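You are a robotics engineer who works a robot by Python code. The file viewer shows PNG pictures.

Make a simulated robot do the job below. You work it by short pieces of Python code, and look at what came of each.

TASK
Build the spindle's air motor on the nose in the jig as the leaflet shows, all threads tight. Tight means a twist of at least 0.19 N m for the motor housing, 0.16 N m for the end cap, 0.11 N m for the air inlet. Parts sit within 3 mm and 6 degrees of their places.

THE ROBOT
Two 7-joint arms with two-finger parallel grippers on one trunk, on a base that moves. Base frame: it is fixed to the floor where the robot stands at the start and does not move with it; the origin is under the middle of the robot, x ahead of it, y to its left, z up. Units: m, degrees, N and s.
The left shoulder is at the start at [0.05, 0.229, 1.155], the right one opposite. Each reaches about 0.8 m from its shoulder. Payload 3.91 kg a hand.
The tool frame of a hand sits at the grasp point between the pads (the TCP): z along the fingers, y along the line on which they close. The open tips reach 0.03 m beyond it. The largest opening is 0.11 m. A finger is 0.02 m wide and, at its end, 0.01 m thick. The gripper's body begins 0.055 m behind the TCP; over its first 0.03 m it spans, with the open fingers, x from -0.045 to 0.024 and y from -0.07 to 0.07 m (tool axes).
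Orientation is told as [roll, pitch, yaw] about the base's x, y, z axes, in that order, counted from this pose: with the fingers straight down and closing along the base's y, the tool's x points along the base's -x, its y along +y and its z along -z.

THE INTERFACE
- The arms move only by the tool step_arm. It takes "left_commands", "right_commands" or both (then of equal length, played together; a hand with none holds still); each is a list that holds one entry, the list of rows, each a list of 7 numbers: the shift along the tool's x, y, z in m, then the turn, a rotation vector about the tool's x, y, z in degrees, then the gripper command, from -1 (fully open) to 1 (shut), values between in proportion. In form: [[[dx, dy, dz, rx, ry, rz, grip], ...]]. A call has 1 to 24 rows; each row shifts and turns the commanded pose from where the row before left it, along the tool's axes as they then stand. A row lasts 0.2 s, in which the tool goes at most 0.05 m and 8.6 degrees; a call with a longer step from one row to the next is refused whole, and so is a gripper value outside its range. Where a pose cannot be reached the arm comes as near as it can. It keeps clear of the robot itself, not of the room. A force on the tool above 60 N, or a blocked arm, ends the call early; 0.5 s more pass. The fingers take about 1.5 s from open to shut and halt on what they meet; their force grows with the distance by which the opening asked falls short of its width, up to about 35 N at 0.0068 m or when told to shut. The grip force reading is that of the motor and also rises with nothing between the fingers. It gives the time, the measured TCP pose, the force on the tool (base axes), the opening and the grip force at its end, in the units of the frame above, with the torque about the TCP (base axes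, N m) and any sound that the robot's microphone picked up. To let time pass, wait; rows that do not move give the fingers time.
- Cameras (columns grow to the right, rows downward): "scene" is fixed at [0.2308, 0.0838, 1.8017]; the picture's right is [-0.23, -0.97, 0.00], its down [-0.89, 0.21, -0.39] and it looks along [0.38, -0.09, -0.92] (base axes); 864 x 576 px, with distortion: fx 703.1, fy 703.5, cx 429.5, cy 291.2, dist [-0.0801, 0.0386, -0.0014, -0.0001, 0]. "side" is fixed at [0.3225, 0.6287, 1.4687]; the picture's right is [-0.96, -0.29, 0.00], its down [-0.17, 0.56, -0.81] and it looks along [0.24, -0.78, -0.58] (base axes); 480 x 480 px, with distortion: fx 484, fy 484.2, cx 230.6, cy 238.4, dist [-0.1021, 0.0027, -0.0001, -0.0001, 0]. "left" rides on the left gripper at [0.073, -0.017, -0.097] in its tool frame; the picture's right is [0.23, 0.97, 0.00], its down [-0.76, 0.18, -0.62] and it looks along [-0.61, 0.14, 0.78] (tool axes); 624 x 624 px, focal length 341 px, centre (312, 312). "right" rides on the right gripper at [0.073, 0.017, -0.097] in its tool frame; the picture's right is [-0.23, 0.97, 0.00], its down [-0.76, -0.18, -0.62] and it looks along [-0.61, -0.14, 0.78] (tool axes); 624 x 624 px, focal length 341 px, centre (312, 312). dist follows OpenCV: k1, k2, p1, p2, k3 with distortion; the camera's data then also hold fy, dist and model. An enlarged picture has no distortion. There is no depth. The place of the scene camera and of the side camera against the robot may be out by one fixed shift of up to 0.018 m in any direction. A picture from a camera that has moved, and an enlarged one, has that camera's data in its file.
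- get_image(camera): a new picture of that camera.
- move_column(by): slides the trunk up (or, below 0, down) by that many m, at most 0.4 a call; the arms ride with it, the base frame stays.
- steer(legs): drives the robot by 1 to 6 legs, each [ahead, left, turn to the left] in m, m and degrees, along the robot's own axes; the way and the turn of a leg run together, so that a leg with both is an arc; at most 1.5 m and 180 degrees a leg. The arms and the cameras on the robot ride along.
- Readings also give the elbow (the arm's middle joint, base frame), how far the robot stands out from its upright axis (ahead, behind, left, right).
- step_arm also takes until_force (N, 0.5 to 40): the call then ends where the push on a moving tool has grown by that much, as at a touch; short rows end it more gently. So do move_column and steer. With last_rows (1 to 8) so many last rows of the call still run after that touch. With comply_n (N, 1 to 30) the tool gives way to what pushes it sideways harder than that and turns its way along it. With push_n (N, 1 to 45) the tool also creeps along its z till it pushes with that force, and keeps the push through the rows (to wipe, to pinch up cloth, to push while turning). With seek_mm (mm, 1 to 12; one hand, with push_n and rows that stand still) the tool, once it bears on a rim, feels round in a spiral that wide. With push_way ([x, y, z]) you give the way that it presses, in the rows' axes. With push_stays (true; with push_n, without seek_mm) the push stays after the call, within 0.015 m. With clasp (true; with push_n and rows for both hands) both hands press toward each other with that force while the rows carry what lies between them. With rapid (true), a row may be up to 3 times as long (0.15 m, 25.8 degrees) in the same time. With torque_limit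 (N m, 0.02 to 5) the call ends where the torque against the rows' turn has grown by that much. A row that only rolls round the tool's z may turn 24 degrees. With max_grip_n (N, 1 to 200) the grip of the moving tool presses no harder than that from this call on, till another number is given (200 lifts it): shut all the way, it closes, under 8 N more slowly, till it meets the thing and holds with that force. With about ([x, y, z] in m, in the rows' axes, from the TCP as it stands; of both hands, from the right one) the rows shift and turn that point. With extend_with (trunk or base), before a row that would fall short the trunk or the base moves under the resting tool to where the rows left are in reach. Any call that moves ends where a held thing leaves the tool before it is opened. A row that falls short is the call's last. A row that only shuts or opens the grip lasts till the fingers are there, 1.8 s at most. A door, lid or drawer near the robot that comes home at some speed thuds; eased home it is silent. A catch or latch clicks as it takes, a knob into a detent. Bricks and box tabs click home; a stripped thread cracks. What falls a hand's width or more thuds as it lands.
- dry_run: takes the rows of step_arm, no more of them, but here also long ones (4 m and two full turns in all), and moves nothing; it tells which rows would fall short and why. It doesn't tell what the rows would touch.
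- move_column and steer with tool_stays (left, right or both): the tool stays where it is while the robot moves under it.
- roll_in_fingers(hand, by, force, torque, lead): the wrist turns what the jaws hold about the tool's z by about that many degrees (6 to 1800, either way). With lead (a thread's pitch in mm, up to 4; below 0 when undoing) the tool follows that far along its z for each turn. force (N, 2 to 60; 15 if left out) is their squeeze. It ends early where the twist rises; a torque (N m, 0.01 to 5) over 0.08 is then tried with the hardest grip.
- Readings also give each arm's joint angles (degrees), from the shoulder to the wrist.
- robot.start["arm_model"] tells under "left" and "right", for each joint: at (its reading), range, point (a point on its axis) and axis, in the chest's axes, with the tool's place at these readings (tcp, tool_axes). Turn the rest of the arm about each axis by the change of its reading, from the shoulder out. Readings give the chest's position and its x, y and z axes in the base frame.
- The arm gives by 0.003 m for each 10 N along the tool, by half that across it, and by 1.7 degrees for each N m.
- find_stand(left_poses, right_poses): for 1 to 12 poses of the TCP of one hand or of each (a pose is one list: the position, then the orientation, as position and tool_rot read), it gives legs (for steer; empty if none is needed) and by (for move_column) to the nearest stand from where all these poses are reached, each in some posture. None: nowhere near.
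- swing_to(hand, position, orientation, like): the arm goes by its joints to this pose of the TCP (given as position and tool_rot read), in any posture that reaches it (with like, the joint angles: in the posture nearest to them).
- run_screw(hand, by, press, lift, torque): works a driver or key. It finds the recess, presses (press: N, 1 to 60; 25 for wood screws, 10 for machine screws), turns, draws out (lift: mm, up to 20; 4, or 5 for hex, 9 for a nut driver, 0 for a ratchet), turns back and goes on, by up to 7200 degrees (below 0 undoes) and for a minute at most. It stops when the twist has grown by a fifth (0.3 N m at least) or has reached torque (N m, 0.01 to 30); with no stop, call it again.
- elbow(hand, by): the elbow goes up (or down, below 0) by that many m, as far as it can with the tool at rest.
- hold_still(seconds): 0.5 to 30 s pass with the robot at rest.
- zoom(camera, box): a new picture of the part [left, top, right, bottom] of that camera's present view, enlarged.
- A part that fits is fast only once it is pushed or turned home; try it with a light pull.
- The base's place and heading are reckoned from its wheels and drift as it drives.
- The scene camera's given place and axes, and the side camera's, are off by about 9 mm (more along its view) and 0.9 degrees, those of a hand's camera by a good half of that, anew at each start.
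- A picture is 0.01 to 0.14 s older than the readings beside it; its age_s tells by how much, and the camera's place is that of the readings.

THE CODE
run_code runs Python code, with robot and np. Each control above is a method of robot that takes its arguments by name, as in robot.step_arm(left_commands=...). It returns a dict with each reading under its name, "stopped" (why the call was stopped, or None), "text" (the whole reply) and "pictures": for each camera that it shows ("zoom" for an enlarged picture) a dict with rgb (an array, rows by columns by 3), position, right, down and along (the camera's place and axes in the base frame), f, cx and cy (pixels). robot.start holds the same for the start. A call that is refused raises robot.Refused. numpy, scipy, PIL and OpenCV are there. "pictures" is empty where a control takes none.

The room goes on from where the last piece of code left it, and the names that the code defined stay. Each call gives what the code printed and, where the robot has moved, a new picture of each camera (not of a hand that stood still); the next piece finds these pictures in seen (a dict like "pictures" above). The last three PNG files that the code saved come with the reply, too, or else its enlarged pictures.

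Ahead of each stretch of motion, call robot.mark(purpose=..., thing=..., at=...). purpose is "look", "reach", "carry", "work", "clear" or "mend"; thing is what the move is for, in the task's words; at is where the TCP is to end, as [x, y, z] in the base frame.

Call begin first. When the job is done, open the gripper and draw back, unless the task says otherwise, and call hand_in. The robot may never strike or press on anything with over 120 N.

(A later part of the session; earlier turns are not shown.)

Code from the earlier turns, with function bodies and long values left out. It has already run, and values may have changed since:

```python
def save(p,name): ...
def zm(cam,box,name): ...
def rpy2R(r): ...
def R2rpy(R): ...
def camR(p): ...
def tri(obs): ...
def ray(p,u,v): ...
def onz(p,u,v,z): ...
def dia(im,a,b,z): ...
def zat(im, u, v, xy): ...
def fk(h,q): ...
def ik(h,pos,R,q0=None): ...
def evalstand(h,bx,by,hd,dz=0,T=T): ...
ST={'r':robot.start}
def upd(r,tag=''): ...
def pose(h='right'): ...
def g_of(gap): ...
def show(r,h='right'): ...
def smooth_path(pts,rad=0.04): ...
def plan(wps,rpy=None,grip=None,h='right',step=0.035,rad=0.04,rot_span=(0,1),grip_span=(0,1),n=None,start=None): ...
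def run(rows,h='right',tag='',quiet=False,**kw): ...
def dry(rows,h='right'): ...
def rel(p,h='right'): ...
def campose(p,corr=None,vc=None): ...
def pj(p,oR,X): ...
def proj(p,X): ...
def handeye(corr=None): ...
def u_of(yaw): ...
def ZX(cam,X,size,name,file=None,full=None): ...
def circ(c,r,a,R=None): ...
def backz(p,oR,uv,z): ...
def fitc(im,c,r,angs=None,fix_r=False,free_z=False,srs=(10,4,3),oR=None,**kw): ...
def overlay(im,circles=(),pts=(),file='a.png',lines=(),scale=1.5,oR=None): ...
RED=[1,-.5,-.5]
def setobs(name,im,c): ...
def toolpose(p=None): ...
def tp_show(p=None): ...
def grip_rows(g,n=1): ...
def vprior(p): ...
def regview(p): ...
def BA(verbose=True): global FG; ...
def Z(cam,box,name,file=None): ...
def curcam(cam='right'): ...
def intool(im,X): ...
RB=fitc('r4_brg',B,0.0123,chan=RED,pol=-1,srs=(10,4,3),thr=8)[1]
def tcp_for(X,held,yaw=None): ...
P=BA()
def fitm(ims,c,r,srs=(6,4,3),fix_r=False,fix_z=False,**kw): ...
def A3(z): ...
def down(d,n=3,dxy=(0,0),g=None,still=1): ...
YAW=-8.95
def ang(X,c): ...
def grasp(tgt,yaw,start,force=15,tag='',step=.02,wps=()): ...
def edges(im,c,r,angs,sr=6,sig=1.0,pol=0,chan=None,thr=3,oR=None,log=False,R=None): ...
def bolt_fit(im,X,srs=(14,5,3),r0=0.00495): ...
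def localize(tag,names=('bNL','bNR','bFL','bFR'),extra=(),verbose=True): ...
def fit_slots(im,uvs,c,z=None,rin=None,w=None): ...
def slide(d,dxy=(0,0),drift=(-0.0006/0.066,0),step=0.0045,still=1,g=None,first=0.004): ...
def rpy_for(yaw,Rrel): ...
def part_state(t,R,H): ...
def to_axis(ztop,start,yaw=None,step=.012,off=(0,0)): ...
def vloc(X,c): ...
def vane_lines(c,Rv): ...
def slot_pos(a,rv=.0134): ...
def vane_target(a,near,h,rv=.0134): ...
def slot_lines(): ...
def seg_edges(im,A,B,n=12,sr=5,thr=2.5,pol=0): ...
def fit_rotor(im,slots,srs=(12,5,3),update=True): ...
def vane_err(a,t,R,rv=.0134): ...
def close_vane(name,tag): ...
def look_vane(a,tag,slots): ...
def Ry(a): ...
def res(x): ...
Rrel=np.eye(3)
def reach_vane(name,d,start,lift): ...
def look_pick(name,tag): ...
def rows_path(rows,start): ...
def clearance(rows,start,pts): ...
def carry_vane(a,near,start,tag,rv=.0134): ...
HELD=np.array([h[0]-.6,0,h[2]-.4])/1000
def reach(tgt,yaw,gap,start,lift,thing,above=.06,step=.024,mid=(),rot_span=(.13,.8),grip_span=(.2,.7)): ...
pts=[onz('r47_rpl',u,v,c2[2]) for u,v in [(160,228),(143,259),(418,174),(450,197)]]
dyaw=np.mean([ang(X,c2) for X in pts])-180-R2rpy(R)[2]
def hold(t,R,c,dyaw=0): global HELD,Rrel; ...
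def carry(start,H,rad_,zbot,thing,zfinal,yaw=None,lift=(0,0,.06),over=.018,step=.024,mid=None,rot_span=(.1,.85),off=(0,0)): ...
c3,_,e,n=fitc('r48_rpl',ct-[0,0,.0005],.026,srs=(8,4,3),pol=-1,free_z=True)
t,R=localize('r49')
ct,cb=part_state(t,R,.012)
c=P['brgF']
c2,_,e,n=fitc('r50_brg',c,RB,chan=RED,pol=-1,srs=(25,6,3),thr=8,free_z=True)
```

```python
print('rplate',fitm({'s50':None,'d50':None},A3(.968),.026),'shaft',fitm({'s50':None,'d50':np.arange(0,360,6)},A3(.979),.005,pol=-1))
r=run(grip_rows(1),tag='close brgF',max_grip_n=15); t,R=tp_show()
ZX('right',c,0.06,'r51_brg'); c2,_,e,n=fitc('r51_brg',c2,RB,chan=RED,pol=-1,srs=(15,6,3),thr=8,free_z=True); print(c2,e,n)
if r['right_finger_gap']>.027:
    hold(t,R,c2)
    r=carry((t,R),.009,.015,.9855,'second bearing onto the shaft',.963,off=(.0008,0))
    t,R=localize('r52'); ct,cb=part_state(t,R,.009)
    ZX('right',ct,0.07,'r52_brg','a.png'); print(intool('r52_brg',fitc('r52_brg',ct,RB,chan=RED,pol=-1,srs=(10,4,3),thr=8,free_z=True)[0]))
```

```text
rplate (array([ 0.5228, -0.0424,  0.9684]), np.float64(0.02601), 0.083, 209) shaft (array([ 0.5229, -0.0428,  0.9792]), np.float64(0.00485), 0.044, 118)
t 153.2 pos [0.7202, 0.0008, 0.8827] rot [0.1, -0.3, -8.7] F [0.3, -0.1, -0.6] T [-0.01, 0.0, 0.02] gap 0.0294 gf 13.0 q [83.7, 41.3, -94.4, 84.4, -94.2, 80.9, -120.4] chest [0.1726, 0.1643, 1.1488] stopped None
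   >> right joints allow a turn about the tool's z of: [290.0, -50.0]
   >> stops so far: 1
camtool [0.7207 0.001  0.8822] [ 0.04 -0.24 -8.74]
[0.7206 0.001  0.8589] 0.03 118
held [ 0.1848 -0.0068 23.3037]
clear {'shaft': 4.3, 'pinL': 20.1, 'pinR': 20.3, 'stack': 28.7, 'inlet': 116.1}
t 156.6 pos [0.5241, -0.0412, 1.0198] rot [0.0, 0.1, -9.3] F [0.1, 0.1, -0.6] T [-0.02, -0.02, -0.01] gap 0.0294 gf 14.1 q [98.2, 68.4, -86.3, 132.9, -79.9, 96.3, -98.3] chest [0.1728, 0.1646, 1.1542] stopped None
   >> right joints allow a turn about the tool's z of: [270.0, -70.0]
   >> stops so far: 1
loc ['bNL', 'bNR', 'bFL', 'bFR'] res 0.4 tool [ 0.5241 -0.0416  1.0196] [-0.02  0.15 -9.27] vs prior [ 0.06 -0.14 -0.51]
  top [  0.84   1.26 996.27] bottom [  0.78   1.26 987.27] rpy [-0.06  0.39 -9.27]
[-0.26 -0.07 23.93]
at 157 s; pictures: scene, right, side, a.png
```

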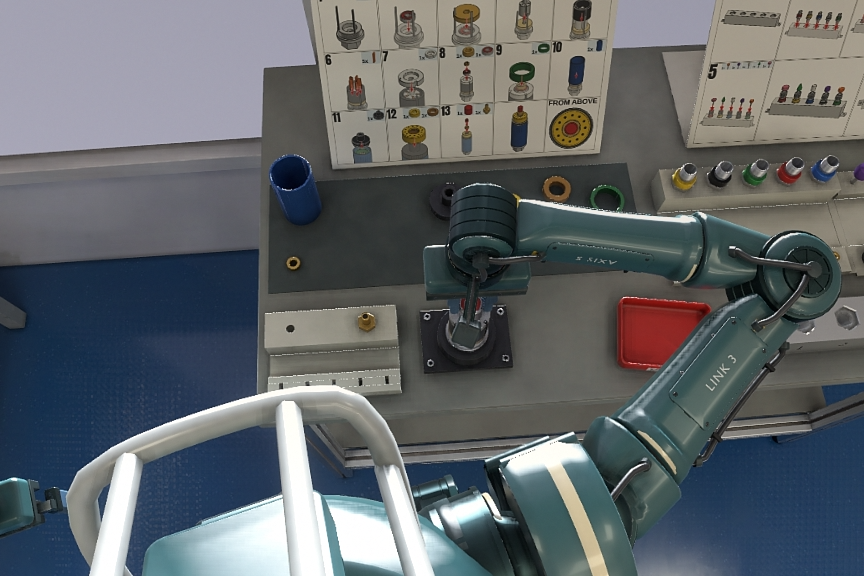

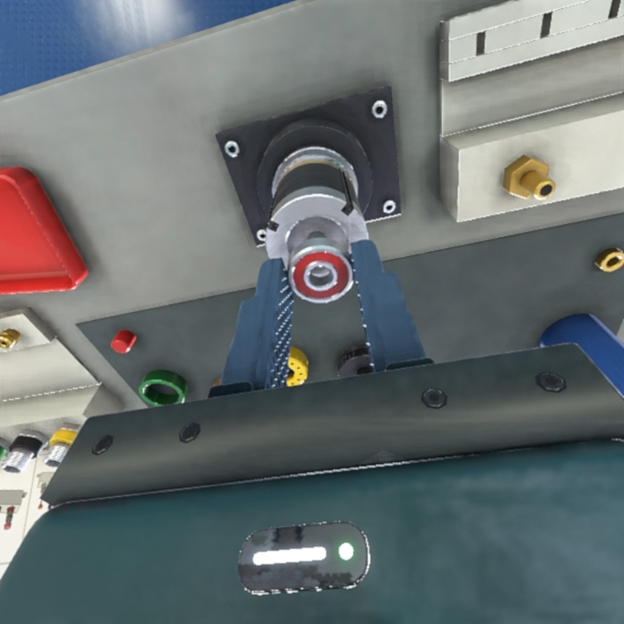

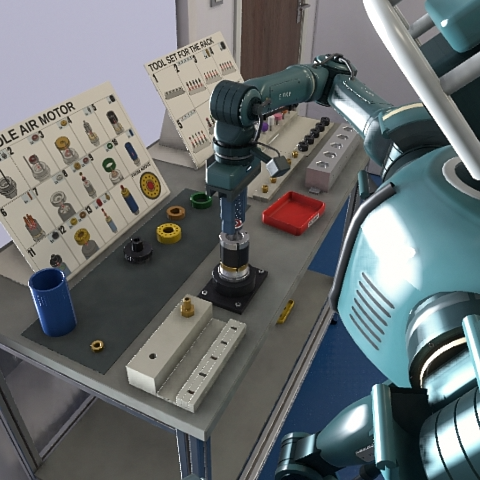

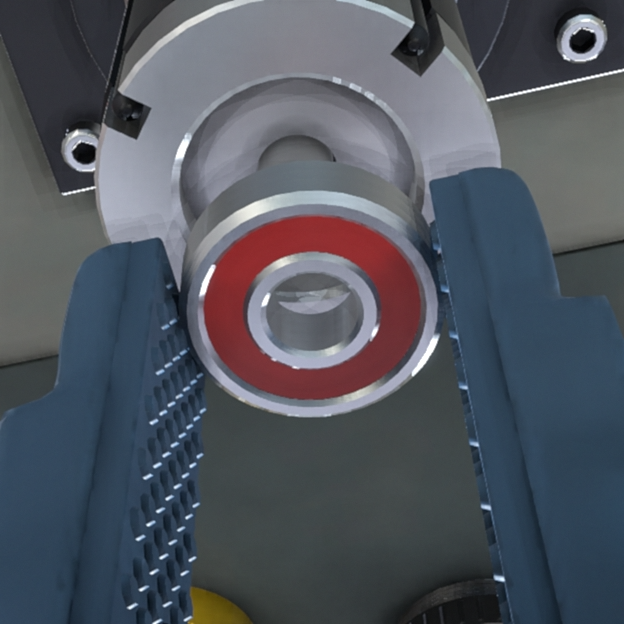

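```python
r=run(slide(0.0198,(-0.0009,-0.0011),drift=(-0.0004/0.06,0),first=.002,step=.003),tag='ins brgF',until_force=4)
t,R=localize('r53'); ct,cb=part_state(t,R,.009)
if cb[2]<.9685:
    robot.mark(purpose='clear',thing='second bearing',at=t.tolist())
    r=run(grip_rows(g_of(0.036)),tag='rel brgF',quiet=True); t,R=localize('r54',verbose=False)
ZX('right',A3(.97),0.07,'r54_brg','a.png'); ZX('side',A3(.96),0.06,'d54','b.png')
print(fitc('r54_brg',A3(.9725),RB,chan=RED,pol=-1,srs=(25,6,3),thr=8,free_z=True))
```

```text
t 158.4 pos [0.524, -0.0417, 0.9995] rot [0.0, 0.0, -9.3] F [-1.1, 0.1, 0.6] T [0.0, -0.03, 0.05] gap 0.0294 gf 13.6 q [95.5, 69.0, -87.7, 133.9, -83.3, 94.0, -98.4] chest [0.1728, 0.1646, 1.1542] stopped None
   >> right joints allow a turn about the tool's z of: [270.0, -70.0]
   >> stops so far: 1
loc ['bNL', 'bNR', 'bFL', 'bFR'] res 0.6 tool [ 0.5231 -0.0424  0.9996] [-0.05  0.14 -9.27] vs prior [-0.75  0.16 -0.04]
  top [ -0.19   0.43 976.25] bottom [ -0.25   0.43 967.26] rpy [-0.08  0.38 -9.27]
(array([ 0.5229, -0.0425,  0.9708]), np.float64(0.012205526782172231), 0.029, 117)
at 159 s; pictures: scene, right, side, a.png, b.png
```

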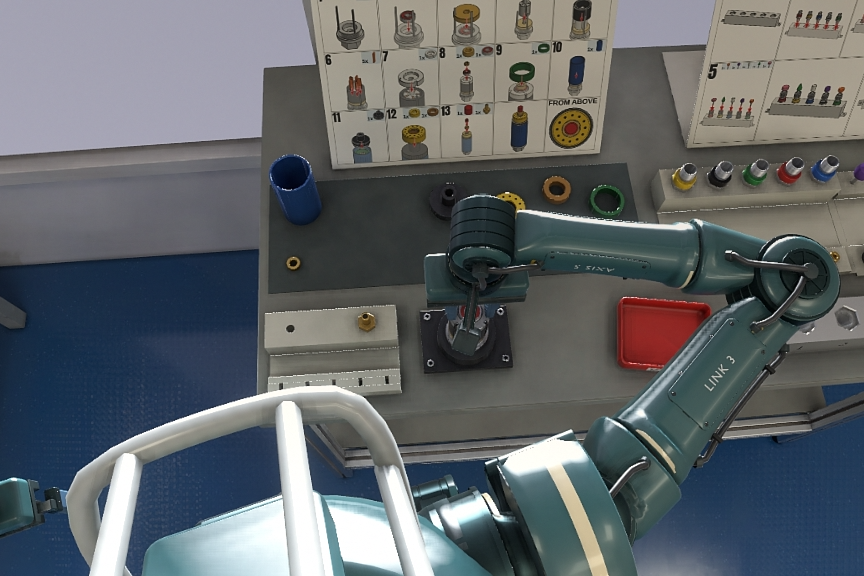

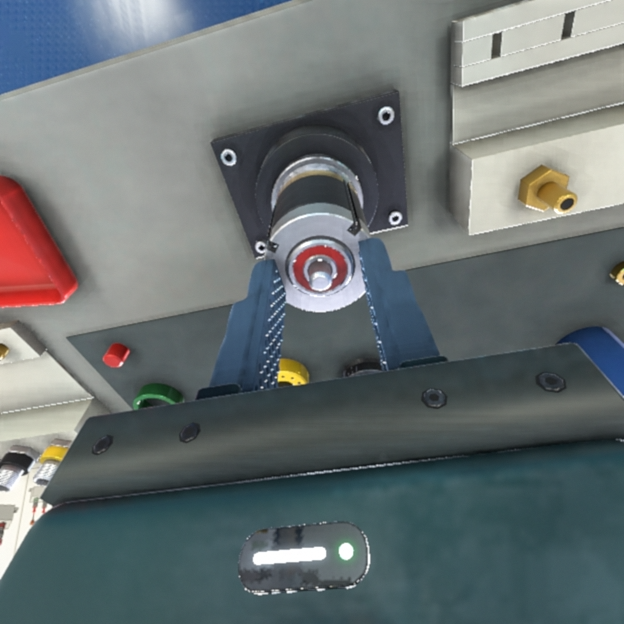

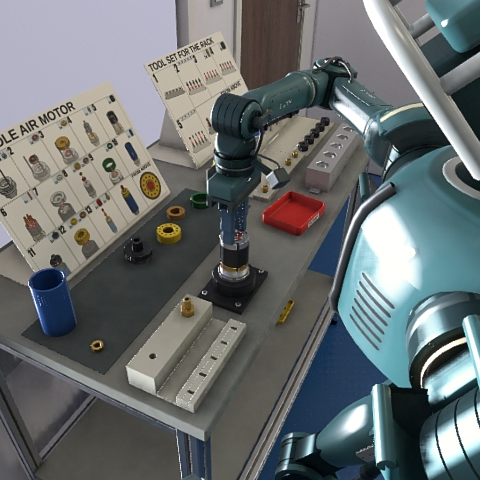

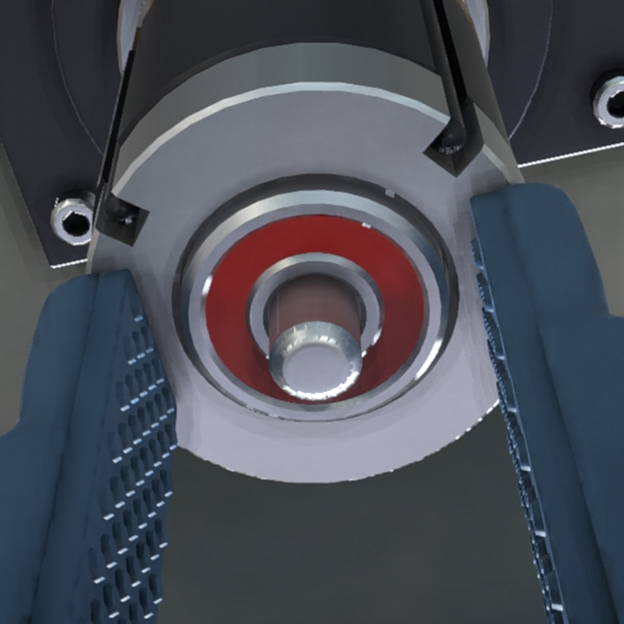

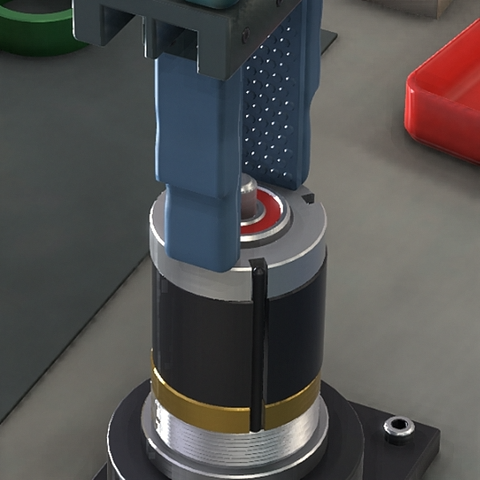

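```python
c=P['spacer'].copy()
m=fitm({'r47_spacer':None,'r15_spacer':None,'r1_L':None,'s_L':None,'d_L':None,'l0_rack':None},c,.0098,srs=(8,4,3),chan=[.5,.5,-1],pol=-1); print(m)
r=reach([c[0]-.0005,c[1],.8832],YAW,.034,(t,R),[.002,0,.04],'brass collar',above=.10,grip_span=(.25,.7))
tp_show(); ZX('right',c,0.045,'r55_sp','a.png')
print(fitc('r55_sp',c,.0093,srs=(25,6,3),pol=-1), fitc('r55_sp',c,.0055,srs=(20,6,3),pol=1))
```

```text
(array([0.6909, 0.1753, 0.8595]), np.float64(0.00993), 0.142, 604)
t 163.2 pos [0.6916, 0.1749, 0.8841] rot [0.0, -0.2, -9.1] F [0.7, 0.1, 0.0] T [0.0, -0.03, -0.02] gap 0.0353 gf 0.1 q [83.9, 16.9, -95.2, 76.5, -94.3, 81.9, -103.6] chest [0.1728, 0.1626, 1.1526] stopped None
   >> right joints allow a turn about the tool's z of: [270.0, -60.0]
   >> stops so far: 1
camtool [0.6915 0.1756 0.8841] [-0.03 -0.16 -9.02]
(array([0.6923, 0.1749, 0.8591]), np.float64(0.010021865052511422), 0.029, 110) (array([0.6921, 0.1749, 0.8591]), np.float64(0.0052608948539881835), 0.007, 120)
at 163 s; pictures: scene, right, side, a.png
```

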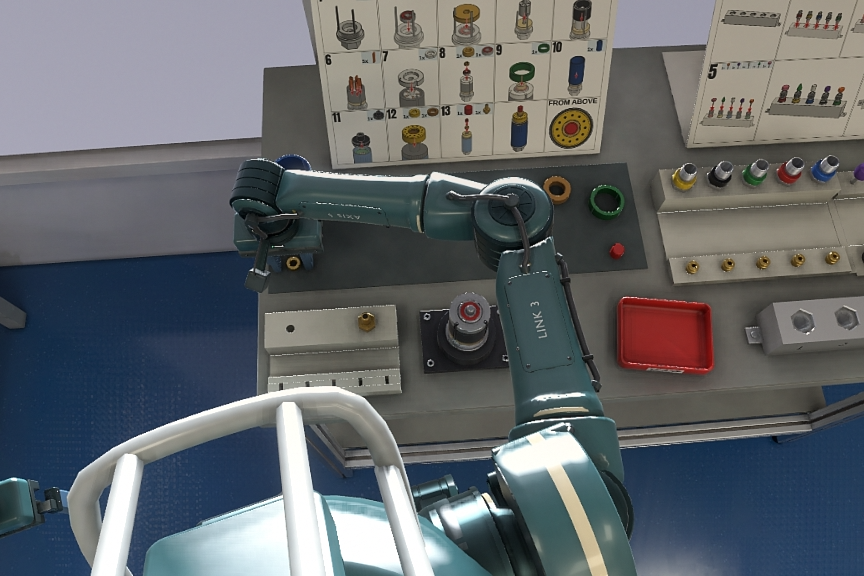

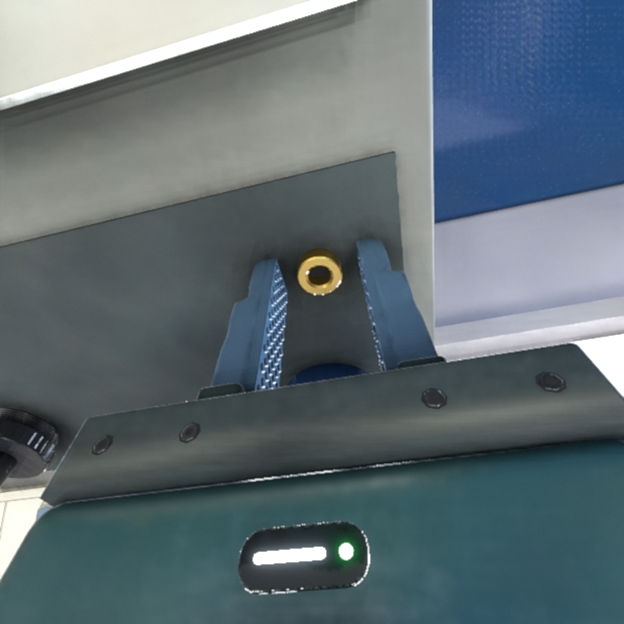

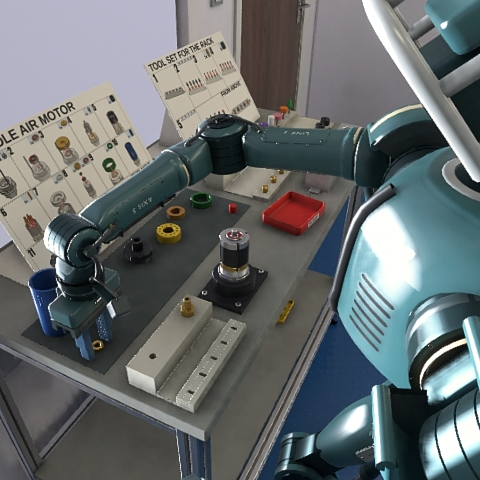

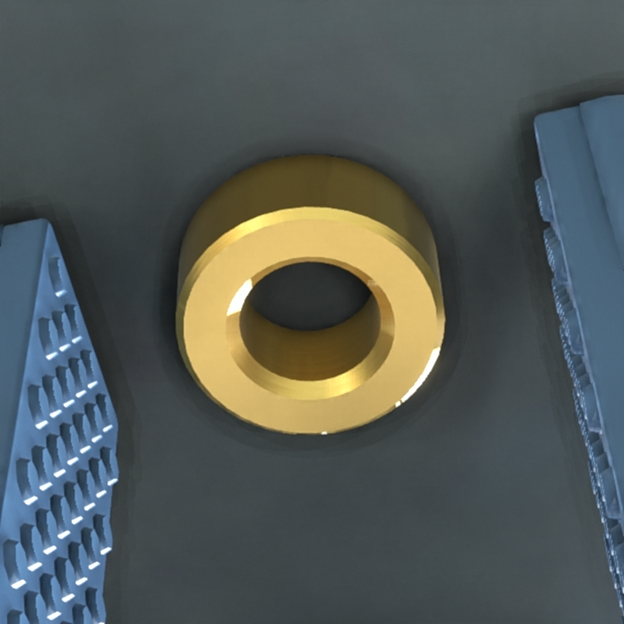

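```python
r=run(grip_rows(1),tag='close spacer',max_grip_n=15); t,R=tp_show()
ZX('right',c,0.045,'r56_sp'); c2,_,e,n=fitc('r56_sp',[.692,.1752,.8594],.0100,pol=-1,srs=(15,5,3),free_z=True); print(c2,e,n)
if r['right_finger_gap']>.017:
    hold(t,R,c2+[0,0,.0006])
    r=carry((t,R),.010,.010,.9855,'brass collar onto the shaft',.9712,lift=(-.003,0,.065))
    t,R=localize('r57'); ct,cb=part_state(t,R,.010)
    ZX('right',ct,0.06,'r57_sp','a.png'); print(intool('r57_sp',fitc('r57_sp',ct-[0,0,.0006],.01,pol=-1,srs=(10,4,3),free_z=True)[0]))
    ZX('side',A3(.98),0.06,'d57'); overlay('d57',[(ct-[0,0,.0006],.01),(cb+[0,0,.0006],.01),(A3(.9792),.005,(255,0,0))],file='b.png',scale=2.2)
```

```text
t 164.5 pos [0.692, 0.1748, 0.884] rot [-0.1, -0.2, -9.1] F [-0.1, 0.9, -0.3] T [0.02, -0.01, 0.01] gap 0.0192 gf 12.9 q [83.9, 16.9, -95.2, 76.4, -94.3, 81.9, -103.6] chest [0.1728, 0.1626, 1.1526] stopped None
   >> right joints allow a turn about the tool's z of: [270.0, -60.0]
   >> stops so far: 1
camtool [0.6919 0.1755 0.8841] [-0.1  -0.16 -9.03]
[0.6924 0.1754 0.8594] 0.038 81
held [-0.4487  0.0249 24.0507]
clear {'shaft': 4.3, 'pinL': 22.0, 'pinR': 22.1, 'stack': 28.8, 'inlet': 57.9}
t 168.5 pos [0.522, -0.0446, 1.0203] rot [-0.1, -0.2, -9.2] F [-0.3, -0.5, -0.1] T [0.01, -0.01, -0.03] gap 0.0192 gf 13.2 q [98.9, 69.0, -86.0, 133.5, -79.4, 96.7, -98.5] chest [0.172, 0.1625, 1.1506] stopped None
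   >> right joints allow a turn about the tool's z of: [270.0, -70.0]
   >> stops so far: 1
loc ['bNL', 'bNR', 'bFL', 'bFR'] res 0.7 tool [ 0.5218 -0.0439  1.0198] [-0.06 -0.14 -9.05] vs prior [-0.28  0.01  0.3 ]
  top [ -0.73  -1.21 995.76] bottom [ -0.73  -1.2  985.76] rpy [ 0.04  0.02 -9.05]
[-0.36 -0.03 24.47]
at 169 s; pictures: scene, right, side, a.png, b.png
```

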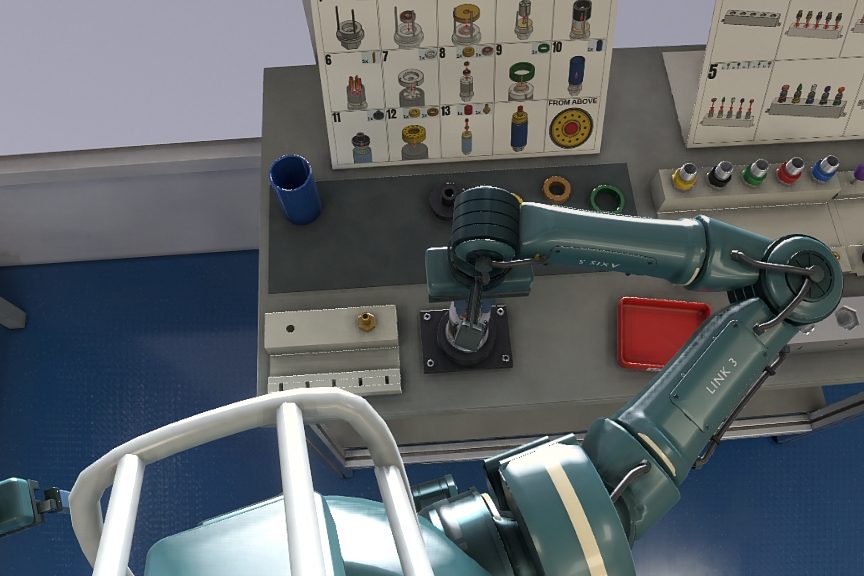

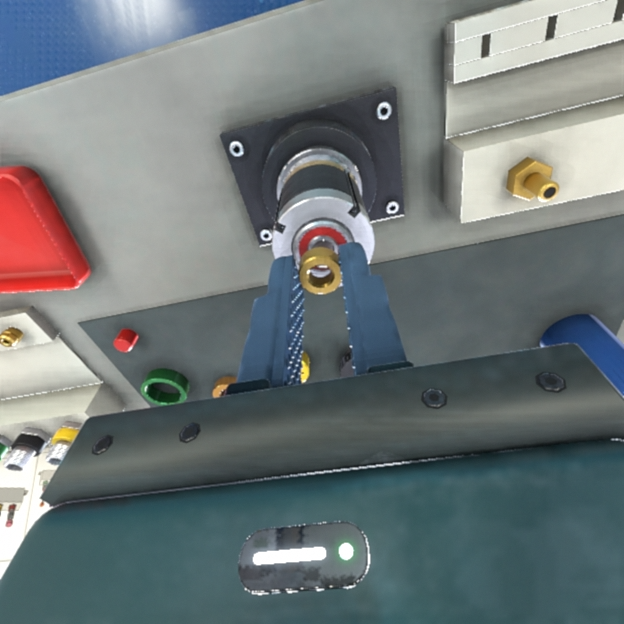

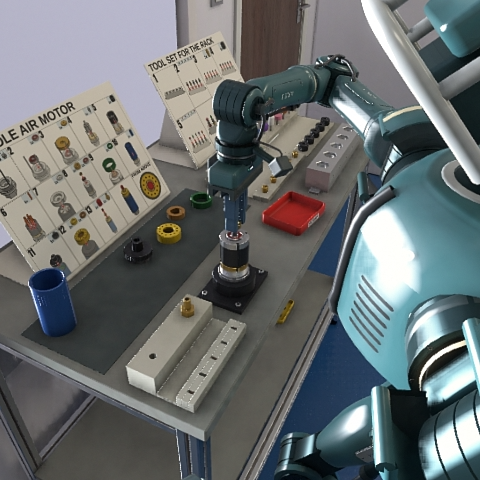

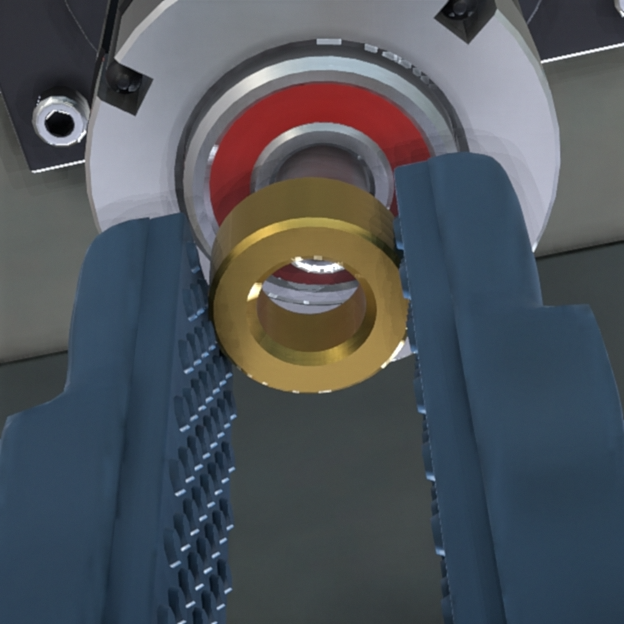

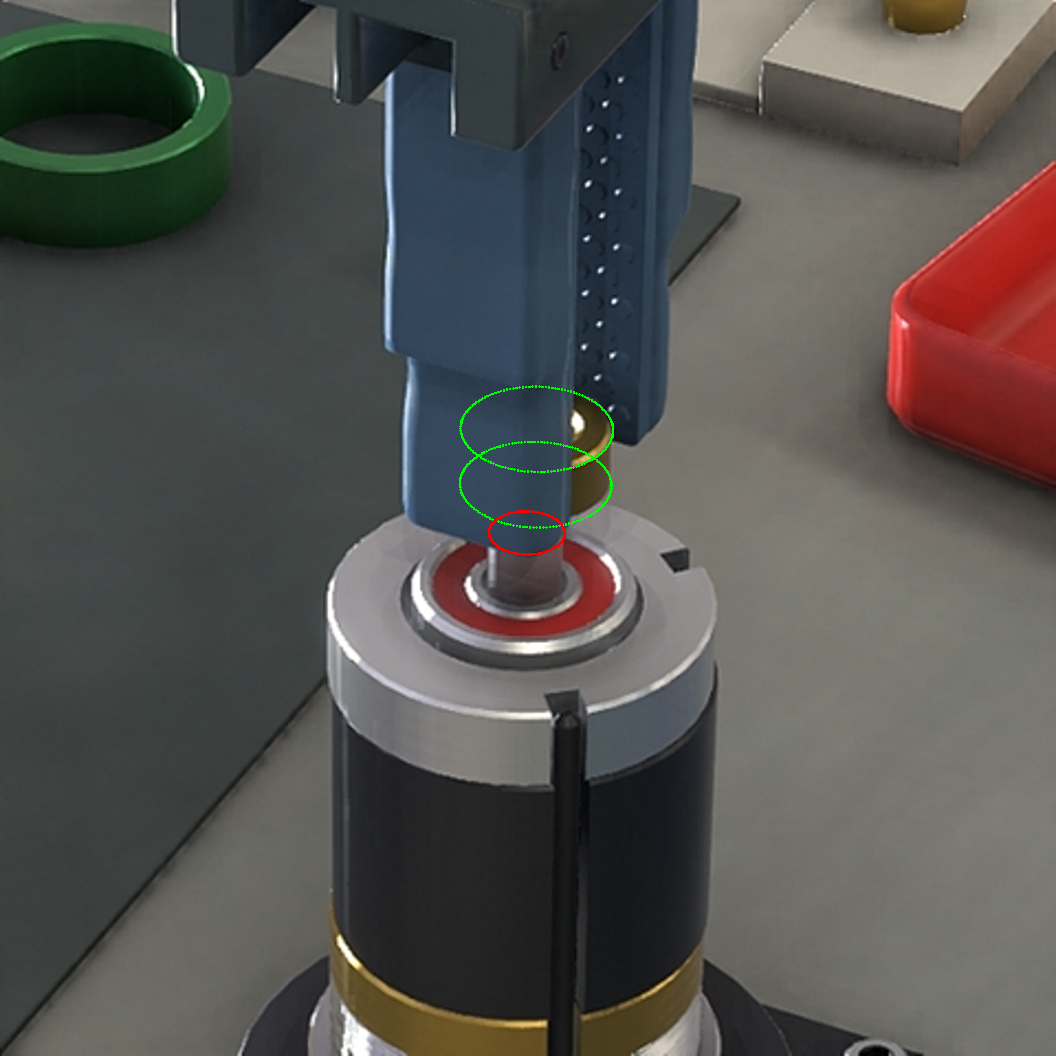

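```python
r=run(slide(0.0172,(0.0007,0.0013),drift=(-0.0004/0.06,0),first=.001,step=.0027),tag='ins spacer',until_force=4)
t,R=localize('r58'); ct,cb=part_state(t,R,.010)
ZX('right',ct,0.06,'r58_sp','a.png'); ZX('side',A3(.975),0.06,'d58','b.png')
c=P['green']; m=fitm({'r1_R':None,'s_R':None,'d_R':None,'d57':None,'r21_cyl':None} if False else {'r1_R':None,'s_R':None,'d_R':None},c-[0,0,.0006],.026,srs=(8,4,3),chan=[-.5,1,-.5],pol=-1); print(m)
```

```text
t 170.6 pos [0.5229, -0.0419, 1.0051] rot [-0.1, -0.2, -9.1] F [0.5, -0.7, 0.4] T [0.03, 0.0, 0.0] gap 0.0192 gf 13.5 q [96.7, 68.9, -87.1, 133.9, -82.0, 95.0, -98.4] chest [0.172, 0.1625, 1.1506] stopped stopped in row 8 (right hand): the force on the tool changed by as much as was asked; the commanded pose now lies on the row's line, as far along as the tool got
   >> right joints allow a turn about the tool's z of: [270.0, -70.0]
   >> stops so far: 1
   >> stopped in row 8 (right hand): the force on the tool changed by as much as was asked; the commanded pose now lies on the row's line, as far along as the tool got
loc ['bNL', 'bNR', 'bFL', 'bFR'] res 0.7 tool [ 0.5226 -0.0421  1.0047] [-0.1  -0.13 -9.01] vs prior [-0.34 -0.15 -0.42]
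  top [  0.07   0.58 980.68] bottom [  0.06   0.58 970.68] rpy [ 0.    0.04 -9.01]
(array([ 0.6832, -0.3045,  0.8668]), np.float64(0.02606), 0.156, 334)
at 171 s; pictures: scene, right, side, a.png, b.png
```

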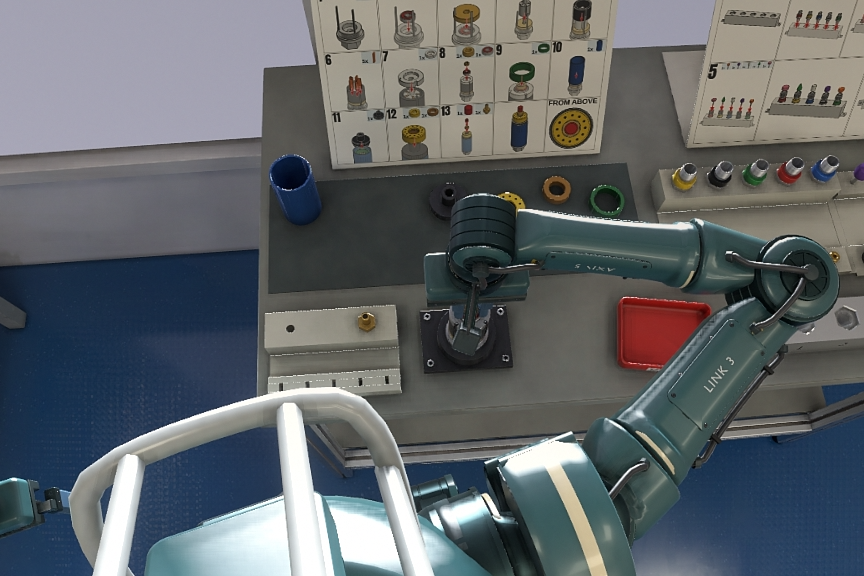

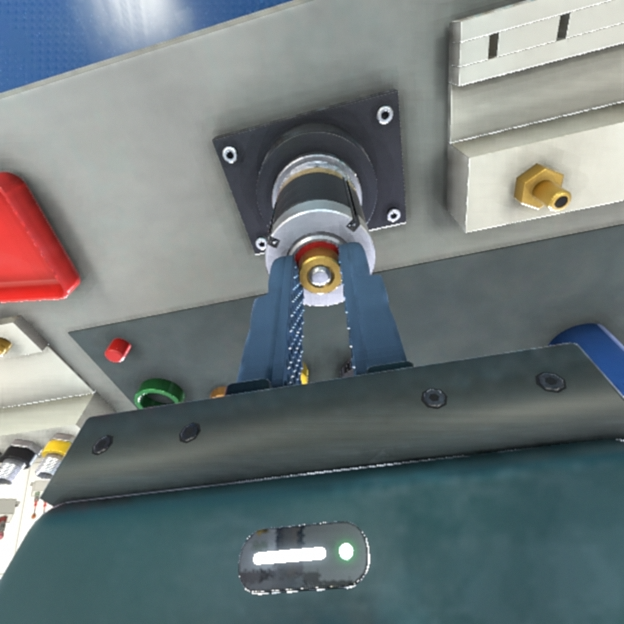

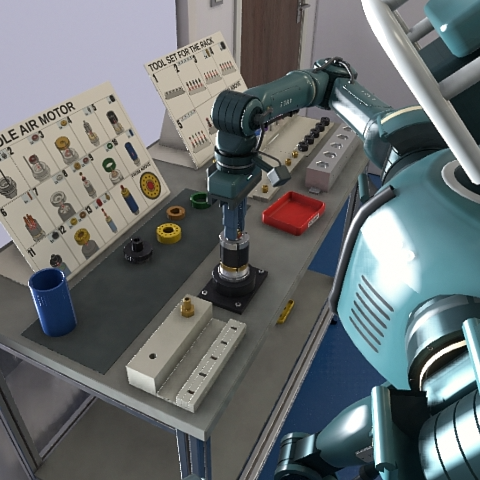

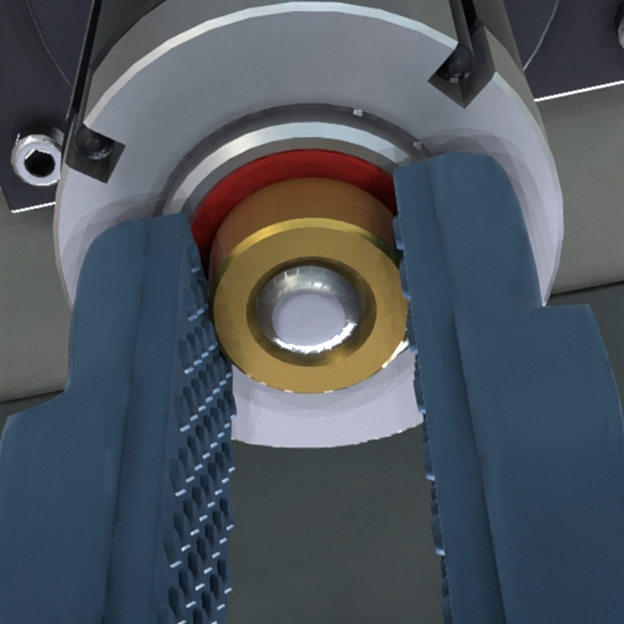

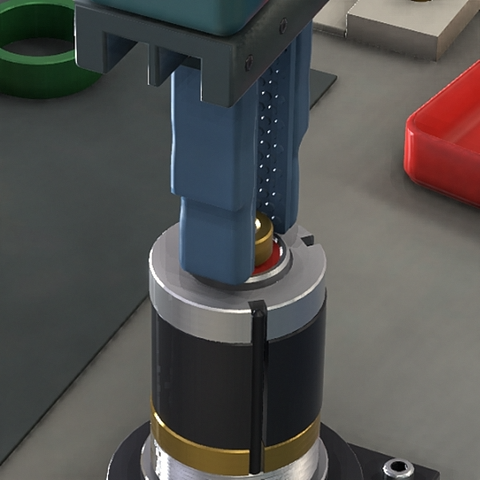

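```python
import inspect
print(P)
print(pose())
```

```text
{'bFL': array([0.5647, 0.0033, 0.8627]), 'bFR': array([ 0.5485, -0.0996,  0.8627]), 'bNR': array([ 0.4812, -0.089 ,  0.8628]), 'bNL': array([0.4974, 0.0139, 0.8627]), 'pinL': array([ 0.5107, -0.0226,  0.9655]), 'pinR': array([ 0.5051, -0.0582,  0.9655]), 'brgN': array([ 0.6624, -0.0089,  0.8588]), 'brgF': array([0.7205, 0.0017, 0.8588]), 'inlet': array([0.5639, 0.0876, 0.9214]), 'rotor': array([0.5807, 0.1914, 0.9539]), 'spacer': array([0.6913, 0.1754, 0.8591]), 'red': array([ 0.602 , -0.2944,  0.8671]), 'fplate': array([ 0.6287, -0.2221,  0.8603]), 'V1': array([0.5088, 0.2201, 0.893 ]), 'V2': array([0.5031, 0.1844, 0.893 ]), 'V3': array([0.4977, 0.1487, 0.893 ]), 'V4': array([0.4921, 0.1131, 0.8931]), 'V5': array([0.4863, 0.0774, 0.893 ]), 'ecap': array([ 0.7353, -0.0696,  0.893 ]), 'yel': array([ 0.703 , -0.1531,  0.8695]), 'felt': array([ 0.721 , -0.2365,  0.8635]), 'green': array([ 0.682 , -0.303 ,  0.8684]), 'hous': array([0.7824, 0.1483, 0.9539]), 'cyl': array([0.7542, 0.0704, 0.889 ]), 'rplate': array([0.6824, 0.0926, 0.8613]), 'matFR': array([ 0.7482, -0.3629,  0.8496]), 'brgN2': array([ 0.6596, -0.0173,  0.8588])}
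(array([ 0.5229, -0.0419,  1.0051]), array([[-0.9874,  0.1582,  0.0032],
       [ 0.1582,  0.9874, -0.0023],
       [-0.0035, -0.0017, -1.    ]]))
at 171 s; pictures: none, as the robot has not moved
```

```python
from PIL import Image
a=robot.get_image(camera='scene')['pictures']['scene']; Image.fromarray(a['rgb']).resize((1296,864)).save('a_scene.png')
a=robot.get_image(camera='side')['pictures']['side']; Image.fromarray(a['rgb']).resize((960,960)).save('a_side.png')
import os; print(sorted(os.listdir('.'))[:400])
```

```text
['.link', '.mark', '.new', '.shown', 'a.png', 'a_scene.png', 'a_side.png', 'b.png', 'c.png', 'now.json', 'pics', 'printed.txt']
at 171 s; pictures: a_scene.png, a_side.png
```

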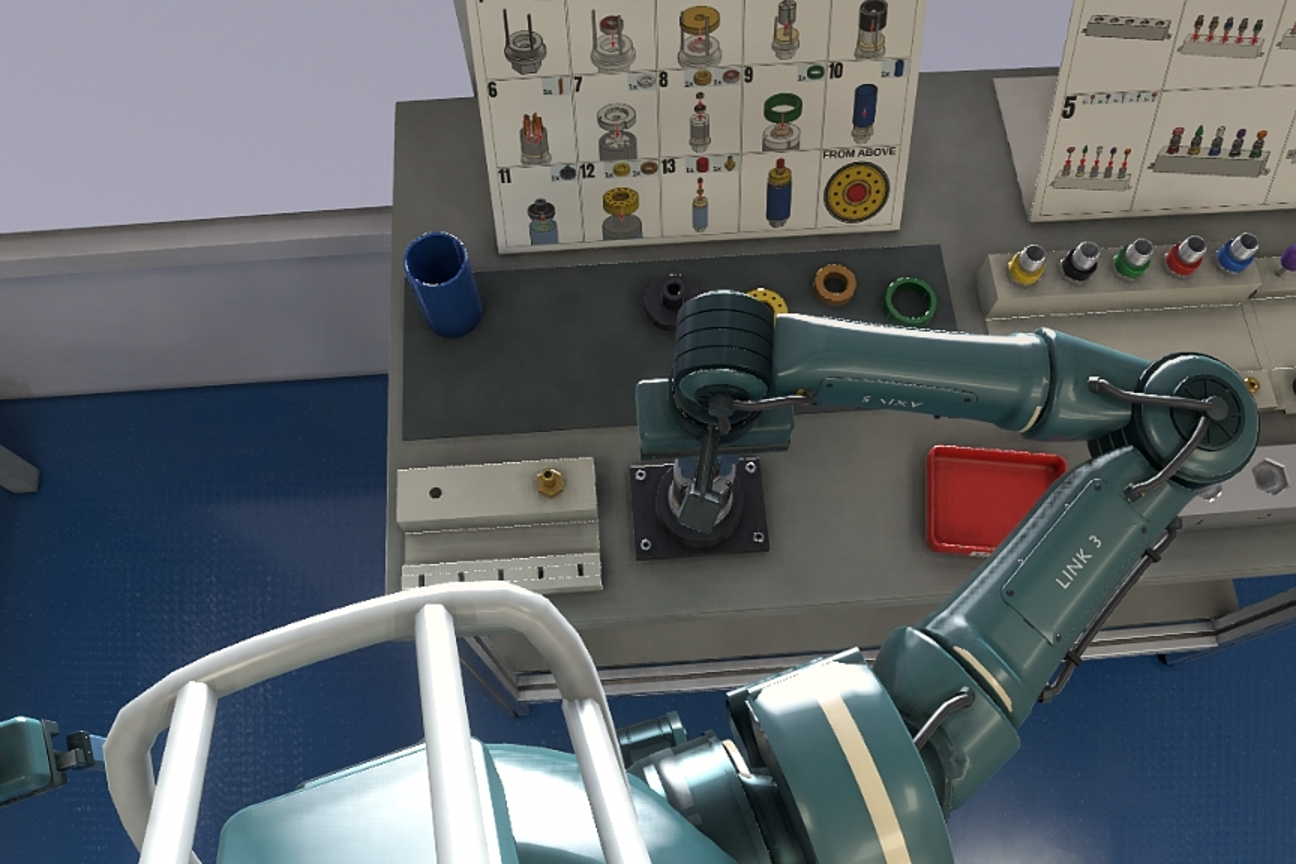

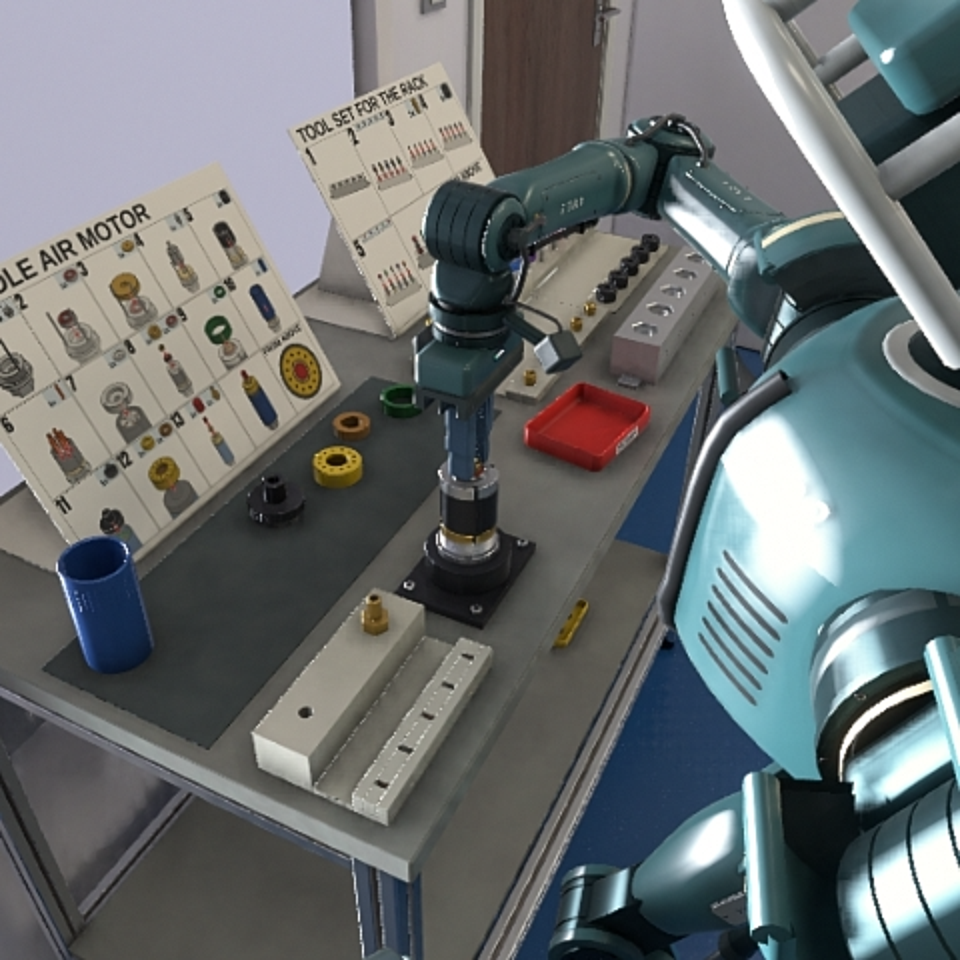

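```python
Z('scene',[320,35,620,175],'lf_a','a.png')
Z('scene',[320,100,464,196],'lf_b','b.png')
ZX('scene',P['green'],0.1,'s_green','c.png')
print(ST['r']['right_joint angles'],ST['r']['right_position'],ST['r']['chest position'],ST['r'].get('right_elbow'))
print([k for k in ST['r']])
```

```text
[96.7, 68.9, -87.1, 133.9, -82.0, 95.0, -98.4] [0.5229, -0.0419, 1.0051] [0.172, 0.1625, 1.1506] [0.4133, -0.3209, 1.1636]
['stopped', 'text', 'time_s', 'left_position', 'left_tool_rot', 'left_ft_force', 'left_ft_torque', 'left_finger_gap', 'left_gripper_force', 'left_joint angles', 'left_elbow', 'right_position', 'right_tool_rot', 'right_ft_force', 'right_ft_torque', 'right_finger_gap', 'right_gripper_force', 'right_joint angles', 'right_elbow', 'trunk travel left (down, up)', 'robot x, y, heading', 'stands out', 'chest position', 'chest axes', 'pictures', 'arm_model', "left joints allow a turn about the tool's z of", 'stops so far', 'stopped in leg 1', "right joints allow a turn about the tool's z of", 'left_mean force', 'right_mean force', 'stopped in row 16 (right hand)', 'stopped in row 15 (right hand)', 'stopped in row 12 (right hand)', 'stopped in row 8 (right hand)']
at 171 s; pictures: a.png, b.png, c.png
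```

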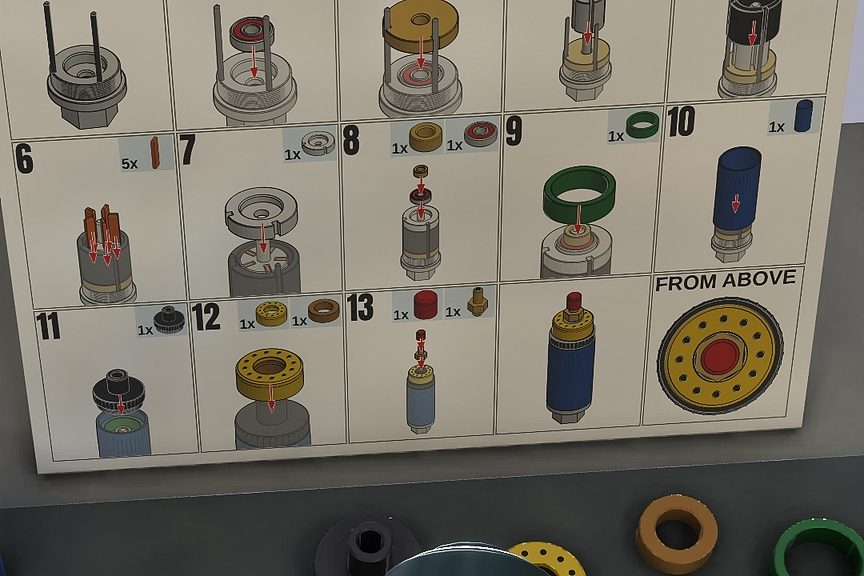

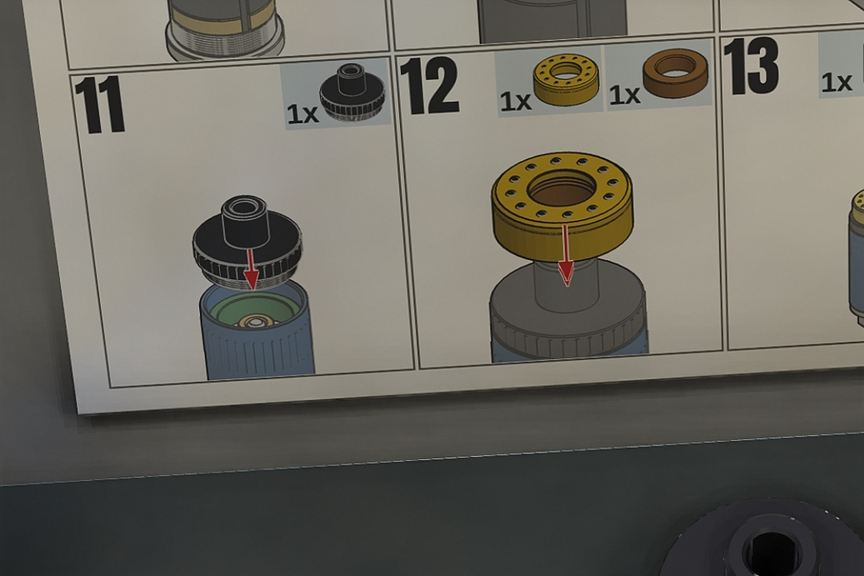

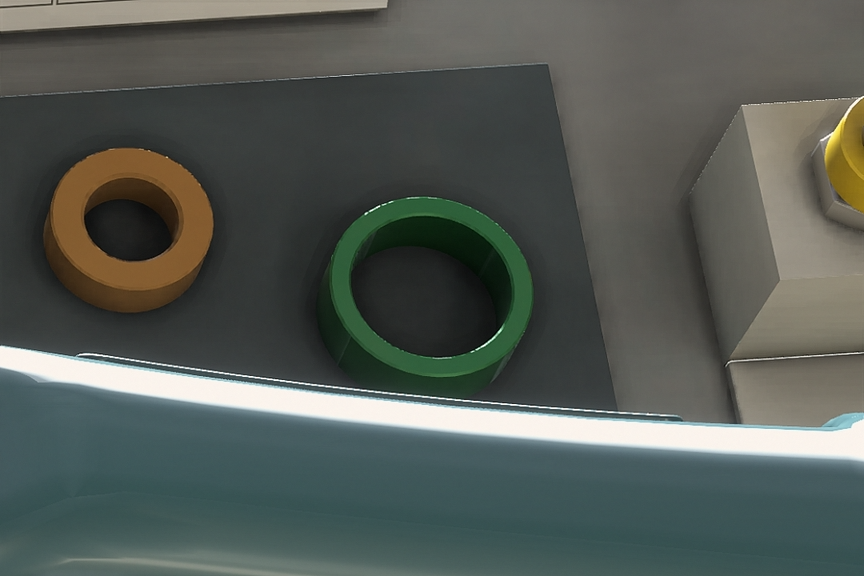

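```python
G=np.array([0.683,-0.3040,0.8675])
for im in ['s_green','r2_R','r1_R','s_R','d_R']:
    try: print(im,fitc(im,G,0.0255,srs=(10,4,3)))
    except Exception as e: print(im,e)
t,R=pose()
for yaw in (-9,-15,-22,-30):
    tgt=np.array([G[0],G[1],0.8855])
    rows=plan([t+[0,0,.05],tgt+[0,0,.09],tgt],rpy=[0,0,yaw],step=.03)
    d=robot.dry_run(right_commands=[rows]); print(yaw,d['text'][:400])
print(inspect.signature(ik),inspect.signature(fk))
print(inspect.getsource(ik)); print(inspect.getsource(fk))
```

```text
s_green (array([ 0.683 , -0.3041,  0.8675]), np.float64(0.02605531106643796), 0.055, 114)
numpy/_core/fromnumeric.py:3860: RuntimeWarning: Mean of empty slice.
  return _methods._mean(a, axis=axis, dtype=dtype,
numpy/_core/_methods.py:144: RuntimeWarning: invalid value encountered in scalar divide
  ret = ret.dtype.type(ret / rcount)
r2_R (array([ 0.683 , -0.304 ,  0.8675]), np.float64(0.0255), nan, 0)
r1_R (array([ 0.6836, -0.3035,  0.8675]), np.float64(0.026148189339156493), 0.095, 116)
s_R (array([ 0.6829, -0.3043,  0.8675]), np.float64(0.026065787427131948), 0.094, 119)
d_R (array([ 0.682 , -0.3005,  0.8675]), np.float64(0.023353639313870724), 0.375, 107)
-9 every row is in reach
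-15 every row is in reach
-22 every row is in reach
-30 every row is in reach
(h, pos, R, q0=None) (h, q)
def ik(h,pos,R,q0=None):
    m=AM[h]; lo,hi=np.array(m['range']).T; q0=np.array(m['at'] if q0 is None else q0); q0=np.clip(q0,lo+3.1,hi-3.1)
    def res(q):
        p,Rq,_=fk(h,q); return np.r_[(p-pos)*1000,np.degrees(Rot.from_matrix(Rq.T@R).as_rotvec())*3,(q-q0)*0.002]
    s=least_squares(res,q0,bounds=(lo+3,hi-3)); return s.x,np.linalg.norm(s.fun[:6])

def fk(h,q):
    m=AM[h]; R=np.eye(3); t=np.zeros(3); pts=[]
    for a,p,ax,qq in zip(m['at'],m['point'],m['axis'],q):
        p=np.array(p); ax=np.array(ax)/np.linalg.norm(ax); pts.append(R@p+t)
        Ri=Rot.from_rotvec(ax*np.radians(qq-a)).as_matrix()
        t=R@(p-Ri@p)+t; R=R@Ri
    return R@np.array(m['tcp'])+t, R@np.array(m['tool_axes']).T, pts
at 171 s; pictures: scene, side
```

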